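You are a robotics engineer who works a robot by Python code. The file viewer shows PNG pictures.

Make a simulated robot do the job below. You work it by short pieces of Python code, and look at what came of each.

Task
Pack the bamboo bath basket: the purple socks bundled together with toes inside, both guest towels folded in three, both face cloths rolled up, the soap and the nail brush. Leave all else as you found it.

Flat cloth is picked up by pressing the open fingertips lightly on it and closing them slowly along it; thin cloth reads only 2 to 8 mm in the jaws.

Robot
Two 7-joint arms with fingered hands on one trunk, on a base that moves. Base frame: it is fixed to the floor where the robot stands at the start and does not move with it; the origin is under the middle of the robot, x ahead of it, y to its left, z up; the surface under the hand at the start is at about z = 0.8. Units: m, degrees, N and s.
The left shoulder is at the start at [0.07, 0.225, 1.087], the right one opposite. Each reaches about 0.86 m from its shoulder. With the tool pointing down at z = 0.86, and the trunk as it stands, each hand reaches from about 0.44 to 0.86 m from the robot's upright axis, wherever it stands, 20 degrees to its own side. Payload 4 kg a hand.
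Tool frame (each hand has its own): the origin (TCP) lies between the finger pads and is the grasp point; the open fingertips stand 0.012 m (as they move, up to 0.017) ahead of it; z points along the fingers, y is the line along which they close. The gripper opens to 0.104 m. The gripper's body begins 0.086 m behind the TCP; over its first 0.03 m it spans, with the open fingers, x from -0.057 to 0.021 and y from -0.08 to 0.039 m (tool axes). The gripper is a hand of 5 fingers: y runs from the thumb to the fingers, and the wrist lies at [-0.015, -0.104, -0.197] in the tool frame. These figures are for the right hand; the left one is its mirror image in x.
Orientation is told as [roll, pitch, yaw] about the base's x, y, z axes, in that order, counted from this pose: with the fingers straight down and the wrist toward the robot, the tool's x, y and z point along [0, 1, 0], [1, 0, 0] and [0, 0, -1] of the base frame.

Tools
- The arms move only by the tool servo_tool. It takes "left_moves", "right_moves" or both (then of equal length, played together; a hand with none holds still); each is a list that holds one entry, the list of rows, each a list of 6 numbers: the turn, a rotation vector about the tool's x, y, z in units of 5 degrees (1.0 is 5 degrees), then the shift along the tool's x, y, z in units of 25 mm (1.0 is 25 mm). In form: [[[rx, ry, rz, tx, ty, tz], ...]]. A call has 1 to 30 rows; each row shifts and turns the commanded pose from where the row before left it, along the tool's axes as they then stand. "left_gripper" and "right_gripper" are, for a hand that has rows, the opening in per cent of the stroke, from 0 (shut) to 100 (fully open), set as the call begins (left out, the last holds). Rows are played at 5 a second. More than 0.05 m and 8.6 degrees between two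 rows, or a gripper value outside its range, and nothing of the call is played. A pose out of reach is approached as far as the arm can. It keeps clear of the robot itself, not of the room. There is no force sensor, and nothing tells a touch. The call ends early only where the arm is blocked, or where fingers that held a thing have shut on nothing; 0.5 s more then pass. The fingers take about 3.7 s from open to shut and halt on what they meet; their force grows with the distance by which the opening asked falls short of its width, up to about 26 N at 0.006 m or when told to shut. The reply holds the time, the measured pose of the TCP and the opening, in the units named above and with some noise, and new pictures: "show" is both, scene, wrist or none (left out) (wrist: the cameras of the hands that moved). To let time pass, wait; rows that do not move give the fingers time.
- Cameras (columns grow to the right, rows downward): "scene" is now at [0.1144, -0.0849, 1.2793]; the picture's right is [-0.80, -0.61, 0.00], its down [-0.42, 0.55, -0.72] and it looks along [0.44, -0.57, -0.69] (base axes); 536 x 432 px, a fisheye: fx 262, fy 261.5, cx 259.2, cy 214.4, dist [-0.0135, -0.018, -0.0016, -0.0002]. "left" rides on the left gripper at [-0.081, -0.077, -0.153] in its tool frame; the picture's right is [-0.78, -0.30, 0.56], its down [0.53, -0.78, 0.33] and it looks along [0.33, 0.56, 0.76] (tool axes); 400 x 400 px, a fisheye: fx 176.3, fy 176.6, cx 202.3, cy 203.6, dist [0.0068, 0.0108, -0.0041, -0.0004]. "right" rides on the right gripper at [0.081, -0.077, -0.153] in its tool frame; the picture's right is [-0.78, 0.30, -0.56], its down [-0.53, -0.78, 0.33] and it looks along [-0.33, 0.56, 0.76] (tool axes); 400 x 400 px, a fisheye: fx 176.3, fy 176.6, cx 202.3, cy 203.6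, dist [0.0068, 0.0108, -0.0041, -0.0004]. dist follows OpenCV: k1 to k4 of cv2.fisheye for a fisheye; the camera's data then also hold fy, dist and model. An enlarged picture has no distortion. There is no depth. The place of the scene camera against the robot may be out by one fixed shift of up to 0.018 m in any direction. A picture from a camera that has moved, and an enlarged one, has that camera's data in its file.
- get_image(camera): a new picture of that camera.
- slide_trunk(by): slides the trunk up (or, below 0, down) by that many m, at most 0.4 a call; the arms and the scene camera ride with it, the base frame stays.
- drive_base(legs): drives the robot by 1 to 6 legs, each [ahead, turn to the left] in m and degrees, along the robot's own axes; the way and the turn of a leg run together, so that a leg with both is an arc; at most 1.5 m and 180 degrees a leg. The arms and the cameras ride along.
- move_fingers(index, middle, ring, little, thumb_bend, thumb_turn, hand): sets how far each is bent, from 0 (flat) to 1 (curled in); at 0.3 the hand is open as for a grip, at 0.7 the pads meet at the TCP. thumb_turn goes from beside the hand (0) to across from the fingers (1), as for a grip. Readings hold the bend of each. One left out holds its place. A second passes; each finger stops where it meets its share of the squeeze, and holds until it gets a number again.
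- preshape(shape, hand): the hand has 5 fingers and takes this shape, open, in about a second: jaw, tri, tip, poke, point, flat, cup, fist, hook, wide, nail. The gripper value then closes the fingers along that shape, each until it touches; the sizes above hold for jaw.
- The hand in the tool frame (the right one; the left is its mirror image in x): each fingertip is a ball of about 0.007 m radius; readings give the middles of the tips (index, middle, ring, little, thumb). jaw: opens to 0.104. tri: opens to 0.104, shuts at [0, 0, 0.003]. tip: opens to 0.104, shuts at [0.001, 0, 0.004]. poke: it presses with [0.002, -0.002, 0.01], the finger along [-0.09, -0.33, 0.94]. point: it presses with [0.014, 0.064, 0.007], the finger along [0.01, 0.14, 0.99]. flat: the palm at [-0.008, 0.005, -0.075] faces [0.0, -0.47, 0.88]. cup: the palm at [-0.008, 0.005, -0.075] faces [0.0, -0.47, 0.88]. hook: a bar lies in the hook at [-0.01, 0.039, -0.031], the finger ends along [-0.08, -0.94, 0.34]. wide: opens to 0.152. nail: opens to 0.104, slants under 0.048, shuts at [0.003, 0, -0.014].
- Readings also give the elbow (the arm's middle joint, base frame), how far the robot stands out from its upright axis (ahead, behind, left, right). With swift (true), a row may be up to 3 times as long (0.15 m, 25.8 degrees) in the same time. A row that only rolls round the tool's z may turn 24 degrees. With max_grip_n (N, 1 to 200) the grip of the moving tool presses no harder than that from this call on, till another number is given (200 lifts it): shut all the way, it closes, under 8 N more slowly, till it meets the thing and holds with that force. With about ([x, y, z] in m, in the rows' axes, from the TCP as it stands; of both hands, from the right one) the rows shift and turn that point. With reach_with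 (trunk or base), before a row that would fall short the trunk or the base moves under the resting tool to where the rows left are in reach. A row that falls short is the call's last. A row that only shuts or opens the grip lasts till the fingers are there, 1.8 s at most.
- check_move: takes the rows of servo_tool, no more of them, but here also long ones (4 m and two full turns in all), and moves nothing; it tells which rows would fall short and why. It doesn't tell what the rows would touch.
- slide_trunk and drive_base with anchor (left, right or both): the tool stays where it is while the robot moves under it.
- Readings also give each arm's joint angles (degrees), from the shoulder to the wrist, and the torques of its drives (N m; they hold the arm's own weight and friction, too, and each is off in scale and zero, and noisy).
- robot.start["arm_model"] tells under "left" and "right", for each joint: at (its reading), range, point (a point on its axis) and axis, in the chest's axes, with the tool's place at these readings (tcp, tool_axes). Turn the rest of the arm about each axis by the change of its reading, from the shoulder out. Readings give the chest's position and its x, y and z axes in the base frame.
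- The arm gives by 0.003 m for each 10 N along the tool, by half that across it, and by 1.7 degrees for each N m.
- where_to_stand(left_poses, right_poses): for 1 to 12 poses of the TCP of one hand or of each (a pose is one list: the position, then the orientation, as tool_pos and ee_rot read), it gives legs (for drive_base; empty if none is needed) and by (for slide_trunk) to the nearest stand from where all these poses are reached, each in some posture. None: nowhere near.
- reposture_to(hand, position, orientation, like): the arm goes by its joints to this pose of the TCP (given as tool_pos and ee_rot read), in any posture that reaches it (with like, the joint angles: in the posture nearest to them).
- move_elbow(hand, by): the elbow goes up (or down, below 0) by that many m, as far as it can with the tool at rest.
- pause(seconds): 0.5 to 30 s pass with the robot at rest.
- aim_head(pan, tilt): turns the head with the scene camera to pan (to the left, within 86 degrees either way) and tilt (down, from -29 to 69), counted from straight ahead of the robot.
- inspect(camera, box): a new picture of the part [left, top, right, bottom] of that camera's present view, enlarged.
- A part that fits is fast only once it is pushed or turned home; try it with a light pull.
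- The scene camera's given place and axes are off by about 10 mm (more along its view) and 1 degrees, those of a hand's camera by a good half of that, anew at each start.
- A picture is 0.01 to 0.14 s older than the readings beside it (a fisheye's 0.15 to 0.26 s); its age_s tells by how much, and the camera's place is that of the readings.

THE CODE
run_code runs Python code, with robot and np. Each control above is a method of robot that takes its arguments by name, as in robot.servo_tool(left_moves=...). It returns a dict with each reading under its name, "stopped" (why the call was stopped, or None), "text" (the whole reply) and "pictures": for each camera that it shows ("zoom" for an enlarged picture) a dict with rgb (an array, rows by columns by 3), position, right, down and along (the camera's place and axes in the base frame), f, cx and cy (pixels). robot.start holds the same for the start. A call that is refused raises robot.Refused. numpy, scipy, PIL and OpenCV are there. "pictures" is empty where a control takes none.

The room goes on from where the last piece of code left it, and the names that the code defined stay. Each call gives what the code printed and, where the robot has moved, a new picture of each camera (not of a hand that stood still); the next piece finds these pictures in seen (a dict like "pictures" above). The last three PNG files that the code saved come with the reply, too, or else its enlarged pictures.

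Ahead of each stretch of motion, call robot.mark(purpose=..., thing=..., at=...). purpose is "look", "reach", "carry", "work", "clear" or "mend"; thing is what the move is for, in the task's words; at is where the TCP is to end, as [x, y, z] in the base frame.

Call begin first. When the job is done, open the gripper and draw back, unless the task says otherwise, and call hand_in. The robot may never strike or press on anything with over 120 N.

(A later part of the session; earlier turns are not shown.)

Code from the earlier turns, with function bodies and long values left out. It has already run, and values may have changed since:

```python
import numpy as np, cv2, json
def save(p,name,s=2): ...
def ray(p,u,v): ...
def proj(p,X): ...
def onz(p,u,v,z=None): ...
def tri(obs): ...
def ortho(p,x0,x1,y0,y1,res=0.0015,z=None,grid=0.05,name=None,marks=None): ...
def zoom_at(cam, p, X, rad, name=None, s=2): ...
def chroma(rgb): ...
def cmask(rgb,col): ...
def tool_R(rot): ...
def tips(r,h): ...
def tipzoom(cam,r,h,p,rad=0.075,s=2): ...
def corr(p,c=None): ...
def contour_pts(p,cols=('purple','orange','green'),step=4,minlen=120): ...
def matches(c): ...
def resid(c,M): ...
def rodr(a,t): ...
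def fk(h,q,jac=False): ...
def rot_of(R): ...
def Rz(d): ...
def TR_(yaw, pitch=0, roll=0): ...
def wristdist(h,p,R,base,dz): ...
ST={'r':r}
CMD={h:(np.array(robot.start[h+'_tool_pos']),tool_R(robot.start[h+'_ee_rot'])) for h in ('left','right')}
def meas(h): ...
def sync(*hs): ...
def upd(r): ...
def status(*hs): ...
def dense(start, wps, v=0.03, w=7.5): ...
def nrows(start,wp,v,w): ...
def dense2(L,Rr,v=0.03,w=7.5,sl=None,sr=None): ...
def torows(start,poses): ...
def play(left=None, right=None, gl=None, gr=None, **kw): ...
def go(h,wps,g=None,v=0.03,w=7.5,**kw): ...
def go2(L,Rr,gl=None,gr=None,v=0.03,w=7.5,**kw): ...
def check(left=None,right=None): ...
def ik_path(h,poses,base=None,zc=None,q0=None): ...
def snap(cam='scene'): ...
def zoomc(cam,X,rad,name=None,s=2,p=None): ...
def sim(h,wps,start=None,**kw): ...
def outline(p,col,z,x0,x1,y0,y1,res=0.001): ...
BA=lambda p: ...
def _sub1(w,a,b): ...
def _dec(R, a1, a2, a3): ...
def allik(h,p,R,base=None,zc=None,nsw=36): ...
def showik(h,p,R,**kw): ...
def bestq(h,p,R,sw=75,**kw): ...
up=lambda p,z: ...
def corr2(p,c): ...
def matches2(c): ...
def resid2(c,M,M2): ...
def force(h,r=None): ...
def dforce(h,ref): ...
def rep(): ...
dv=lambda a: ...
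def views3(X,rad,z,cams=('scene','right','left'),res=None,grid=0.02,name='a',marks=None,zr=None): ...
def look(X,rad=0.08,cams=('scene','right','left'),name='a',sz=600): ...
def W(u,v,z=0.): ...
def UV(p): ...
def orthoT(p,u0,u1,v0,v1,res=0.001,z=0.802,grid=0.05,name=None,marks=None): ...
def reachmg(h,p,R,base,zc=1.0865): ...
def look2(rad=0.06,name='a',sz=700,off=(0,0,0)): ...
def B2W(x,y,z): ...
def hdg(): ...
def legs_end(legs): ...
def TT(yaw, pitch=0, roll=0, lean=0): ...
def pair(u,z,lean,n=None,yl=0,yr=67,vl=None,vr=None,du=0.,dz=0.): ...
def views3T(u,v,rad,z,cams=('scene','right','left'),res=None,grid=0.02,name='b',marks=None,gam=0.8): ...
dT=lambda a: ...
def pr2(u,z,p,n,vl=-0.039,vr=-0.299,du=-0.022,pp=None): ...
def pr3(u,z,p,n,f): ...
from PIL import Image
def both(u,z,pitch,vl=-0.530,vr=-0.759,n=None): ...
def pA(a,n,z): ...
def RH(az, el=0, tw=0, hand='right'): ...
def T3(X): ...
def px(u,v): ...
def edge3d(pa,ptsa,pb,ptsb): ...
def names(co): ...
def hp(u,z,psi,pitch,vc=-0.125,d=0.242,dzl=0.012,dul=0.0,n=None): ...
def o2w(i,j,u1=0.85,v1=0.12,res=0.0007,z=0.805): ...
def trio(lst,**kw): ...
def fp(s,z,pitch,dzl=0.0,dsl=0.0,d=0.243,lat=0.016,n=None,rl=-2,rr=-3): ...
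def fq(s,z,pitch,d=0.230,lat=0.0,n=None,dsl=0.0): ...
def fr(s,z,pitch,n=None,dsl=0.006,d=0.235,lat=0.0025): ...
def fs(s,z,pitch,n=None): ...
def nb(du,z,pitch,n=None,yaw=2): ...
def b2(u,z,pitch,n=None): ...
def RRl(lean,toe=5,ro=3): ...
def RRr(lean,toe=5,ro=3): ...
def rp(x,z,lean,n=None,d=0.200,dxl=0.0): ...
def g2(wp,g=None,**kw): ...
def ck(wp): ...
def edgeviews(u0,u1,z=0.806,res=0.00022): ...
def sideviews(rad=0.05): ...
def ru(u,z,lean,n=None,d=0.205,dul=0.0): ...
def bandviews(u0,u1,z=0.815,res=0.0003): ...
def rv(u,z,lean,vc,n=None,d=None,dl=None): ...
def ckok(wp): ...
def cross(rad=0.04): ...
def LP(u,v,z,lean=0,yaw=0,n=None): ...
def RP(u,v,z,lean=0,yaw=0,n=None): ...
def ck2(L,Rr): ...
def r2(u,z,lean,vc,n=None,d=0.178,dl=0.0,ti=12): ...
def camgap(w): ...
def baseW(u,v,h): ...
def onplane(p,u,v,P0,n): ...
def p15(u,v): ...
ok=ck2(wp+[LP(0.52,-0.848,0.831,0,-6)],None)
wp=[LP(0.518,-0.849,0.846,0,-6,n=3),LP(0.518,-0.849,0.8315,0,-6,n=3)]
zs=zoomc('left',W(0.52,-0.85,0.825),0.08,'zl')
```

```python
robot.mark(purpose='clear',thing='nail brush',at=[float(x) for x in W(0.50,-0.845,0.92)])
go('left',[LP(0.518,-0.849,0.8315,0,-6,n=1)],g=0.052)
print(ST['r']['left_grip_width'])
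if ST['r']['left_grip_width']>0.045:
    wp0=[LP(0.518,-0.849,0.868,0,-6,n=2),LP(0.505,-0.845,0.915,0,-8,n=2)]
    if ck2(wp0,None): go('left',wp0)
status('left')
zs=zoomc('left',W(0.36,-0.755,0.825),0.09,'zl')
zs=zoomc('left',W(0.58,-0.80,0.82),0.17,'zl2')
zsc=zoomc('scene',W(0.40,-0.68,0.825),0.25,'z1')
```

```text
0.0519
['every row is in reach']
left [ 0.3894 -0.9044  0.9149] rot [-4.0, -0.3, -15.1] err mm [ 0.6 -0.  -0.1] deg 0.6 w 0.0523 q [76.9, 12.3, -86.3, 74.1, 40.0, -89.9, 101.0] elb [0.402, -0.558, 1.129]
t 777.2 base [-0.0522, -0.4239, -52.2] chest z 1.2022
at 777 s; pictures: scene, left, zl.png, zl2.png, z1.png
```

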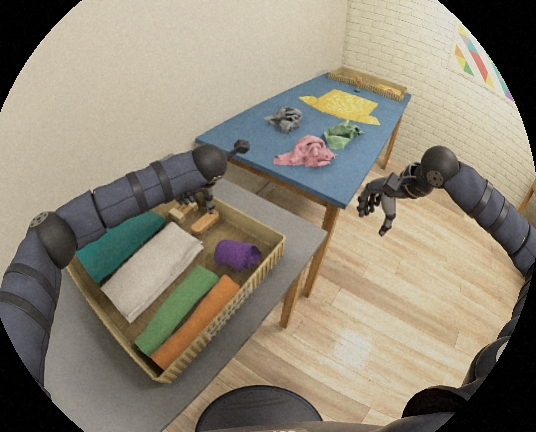

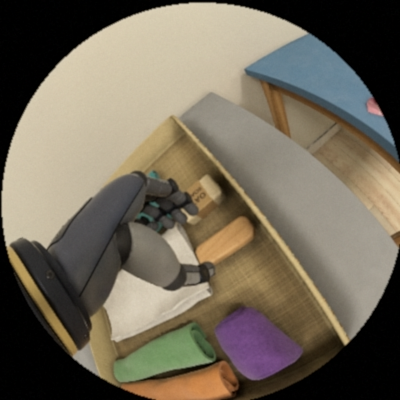

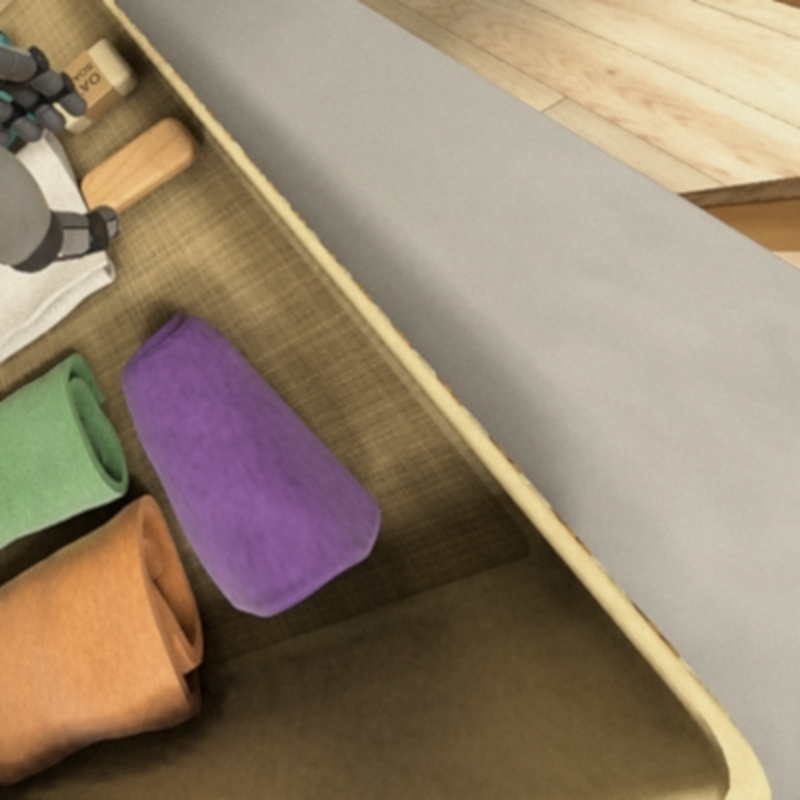

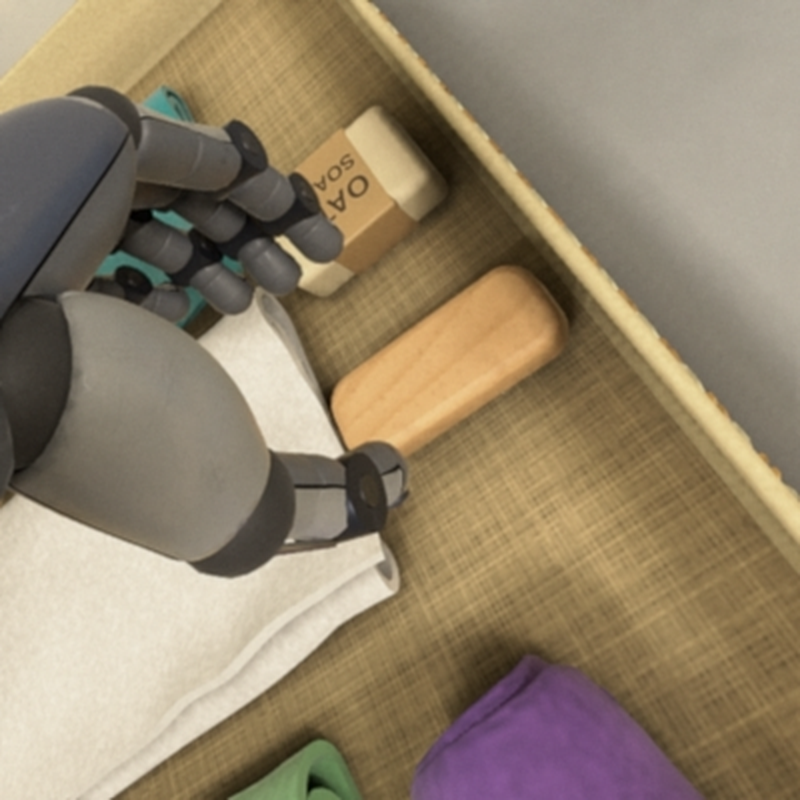

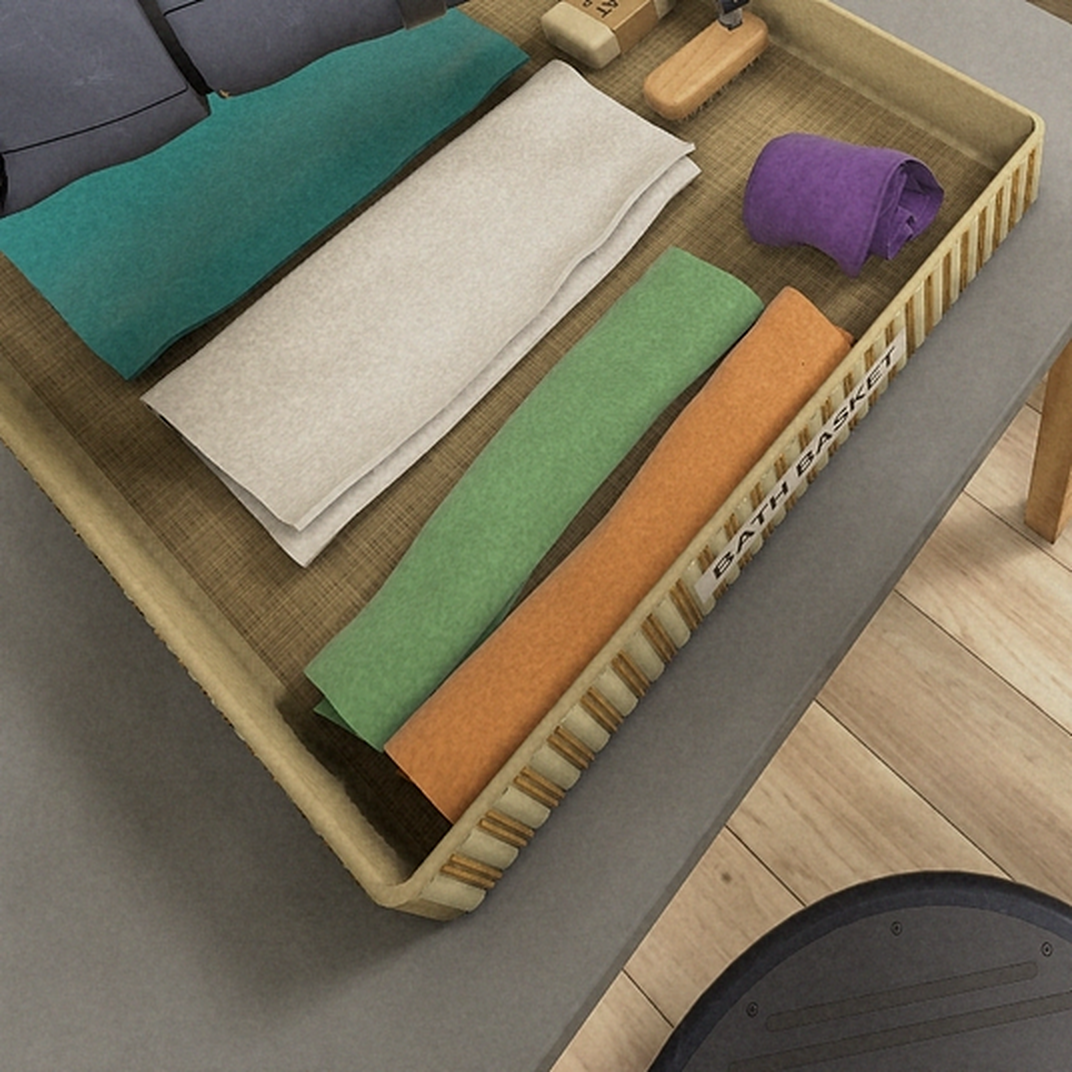

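```python
a=robot.inspect(camera='left',box=[178,318,222,366])['pictures']['zoom']['rgb']
b=robot.inspect(camera='left',box=[200,355,246,399])['pictures']['zoom']['rgb']
Image.fromarray(np.hstack([cv2.resize(i,(750,750),interpolation=cv2.INTER_CUBIC) for i in (a,b)])).save('ends.png')
zs=zoomc('right',W(0.37,-0.79,0.83),0.09,'zr')
zsc=zoomc('scene',W(0.37,-0.815,0.83),0.07,'z1')
```

```text
at 777 s; pictures: ends.png, zr.png, z1.png
```

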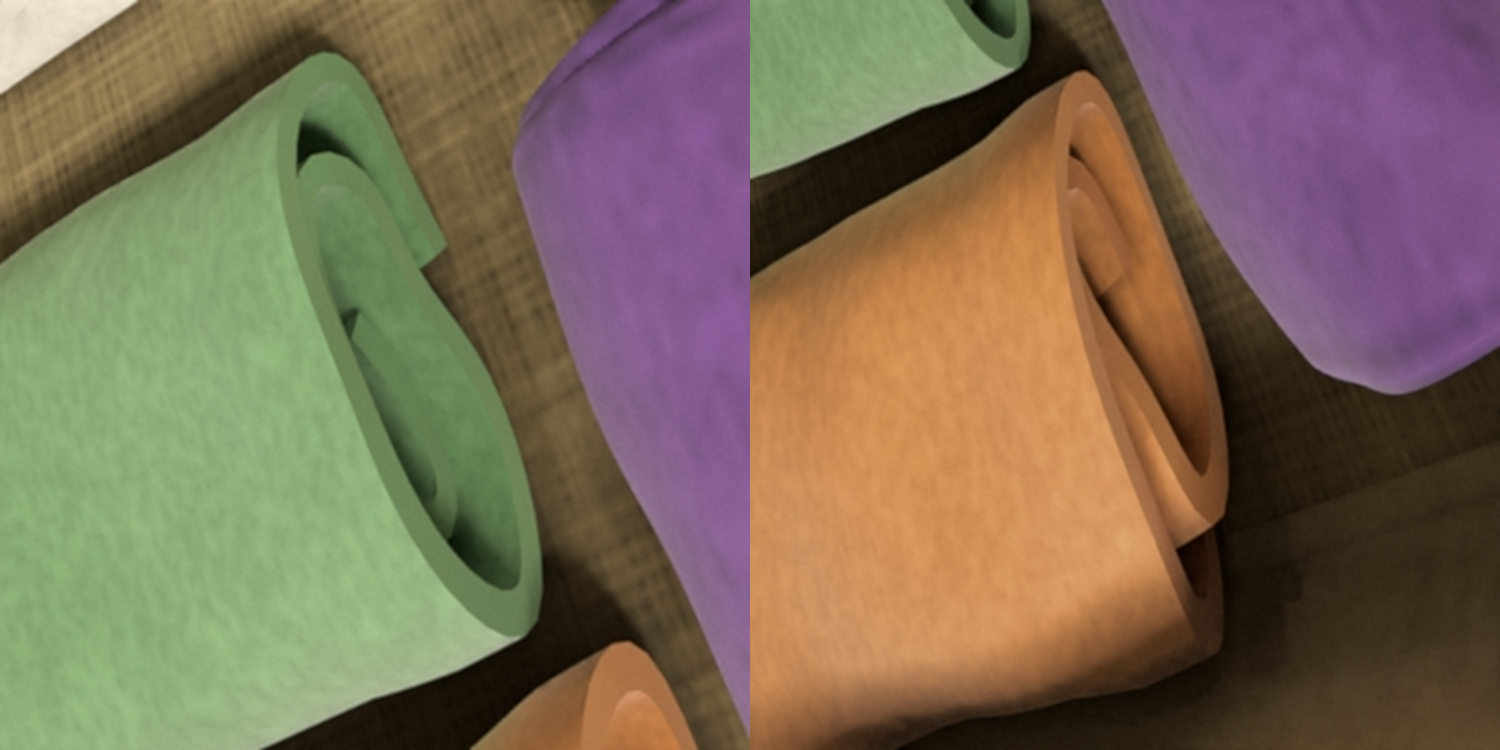

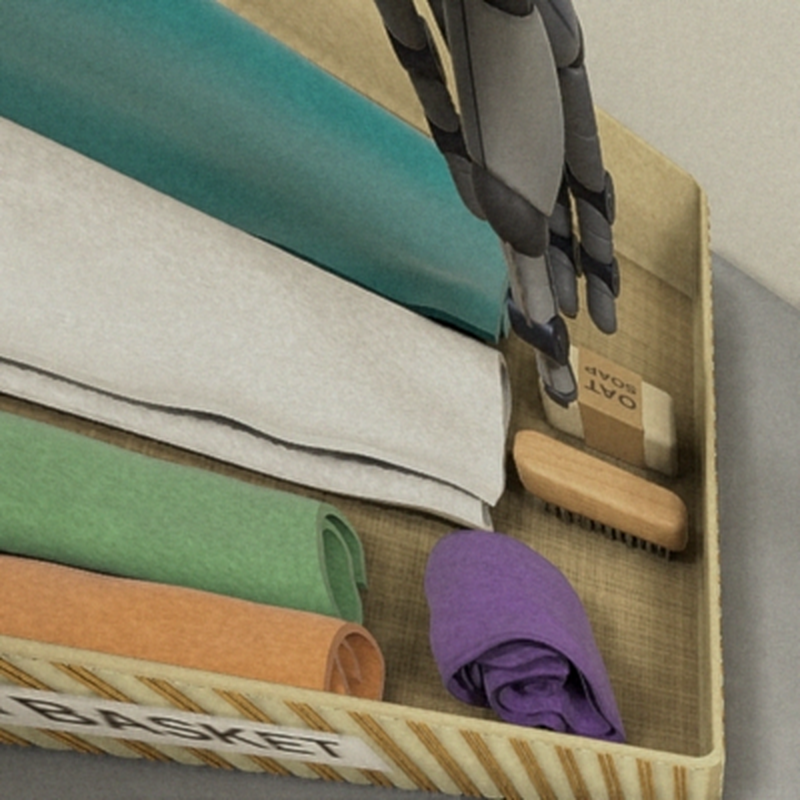

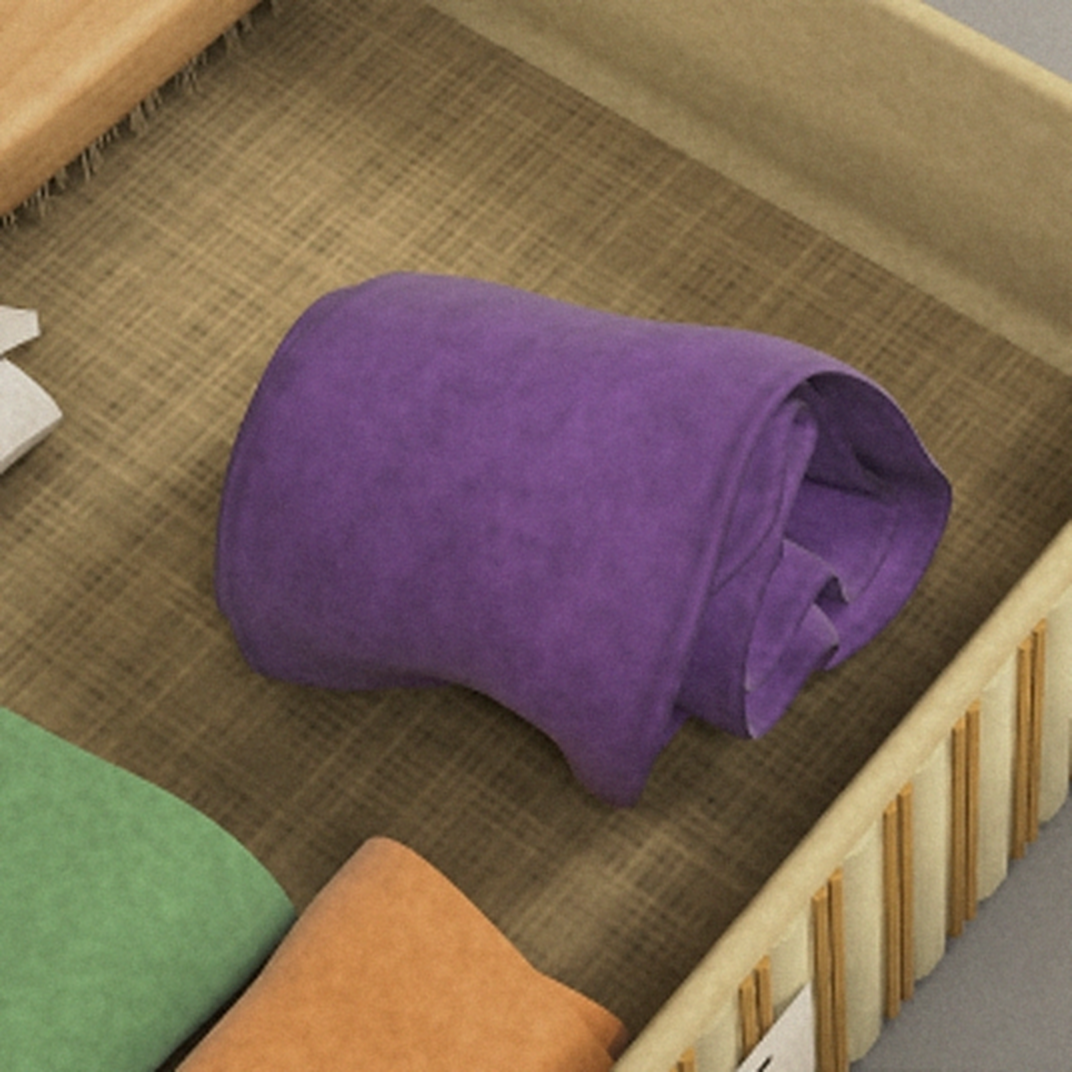

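```python
robot.mark(purpose='clear',thing='bath basket',at=[float(x) for x in W(0.27,-0.76,1.03)])
wp=[LP(0.45,-0.83,0.975,0,-15),LP(0.27,-0.76,1.03,0,-38)]
if ck2(wp,None):
    A=dense(CMD['left'],wp,0.025,7.5)
    play(left=A,right=[CMD['right']]*len(A),gl=0.104,gr=0.104)
status()
zsc=zoomc('scene',W(0.55,-0.68,0.825),0.40,'z1')
zl=zoomc('left',W(0.55,-0.68,0.825),0.30,'zl')
```

```text
['every row is in reach']
left [ 0.1675 -0.7893  1.0292] rot [-3.8, 0.0, -45.4] err mm [ 0.4 -0.3 -0.8] deg 0.3 w 0.0971 q [96.0, 10.4, -90.2, 118.5, 60.4, -100.1, 113.4] elb [0.398, -0.571, 1.234]
right [-0.0189 -1.0022  0.9692] rot [1.9, 8.0, -40.4] err mm [ 0.3 -0.1  0.1] deg 0.0 w 0.1018 q [49.3, 75.0, -47.7, 117.1, 70.7, -69.9, 28.4] elb [-0.385, -0.874, 1.145]
t 780.4 base [-0.0522, -0.4239, -52.2] chest z 1.2001
at 783 s; pictures: scene, right, left, z1.png, zl.png
```

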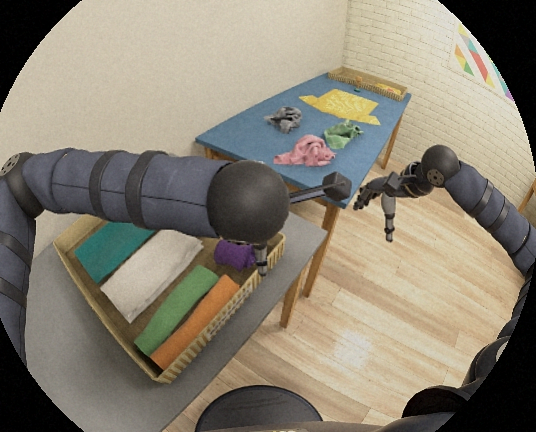

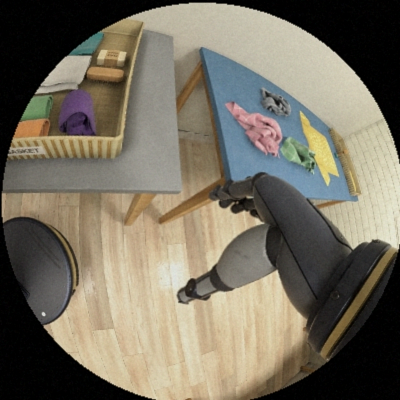

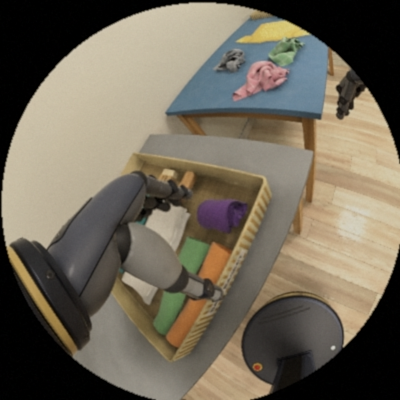

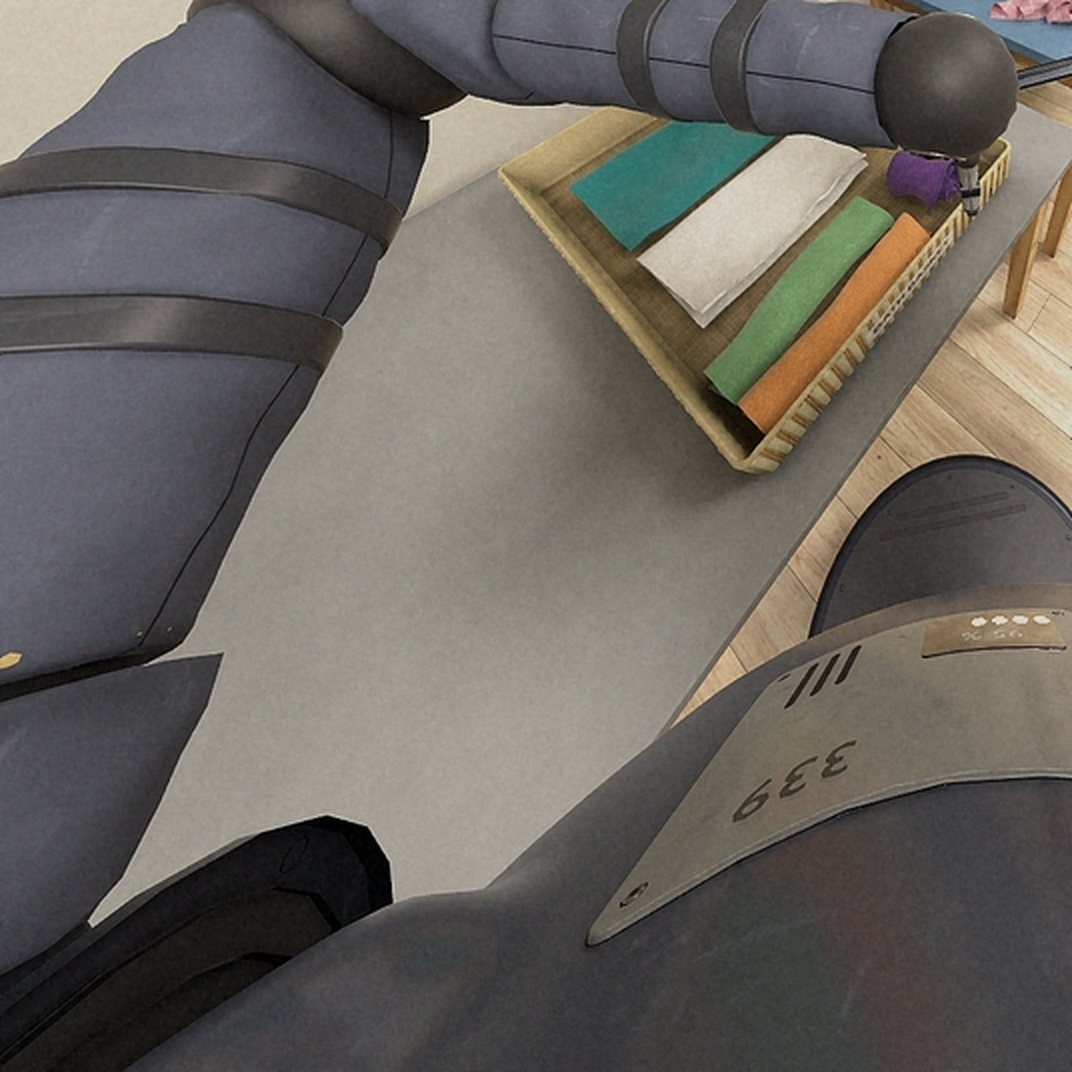

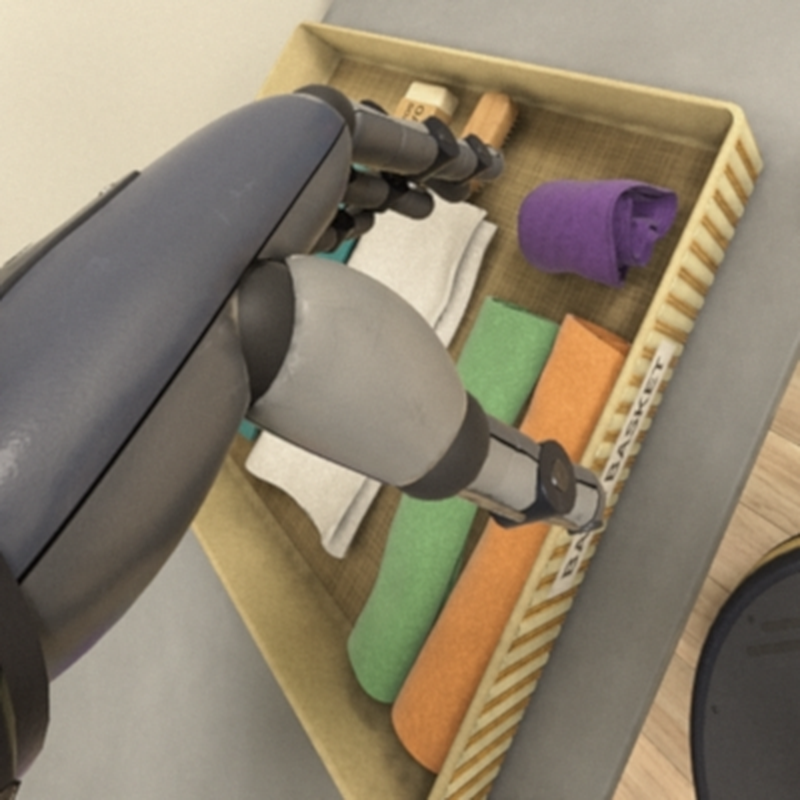

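Request:
hand_in()

```text
Handed in.
```

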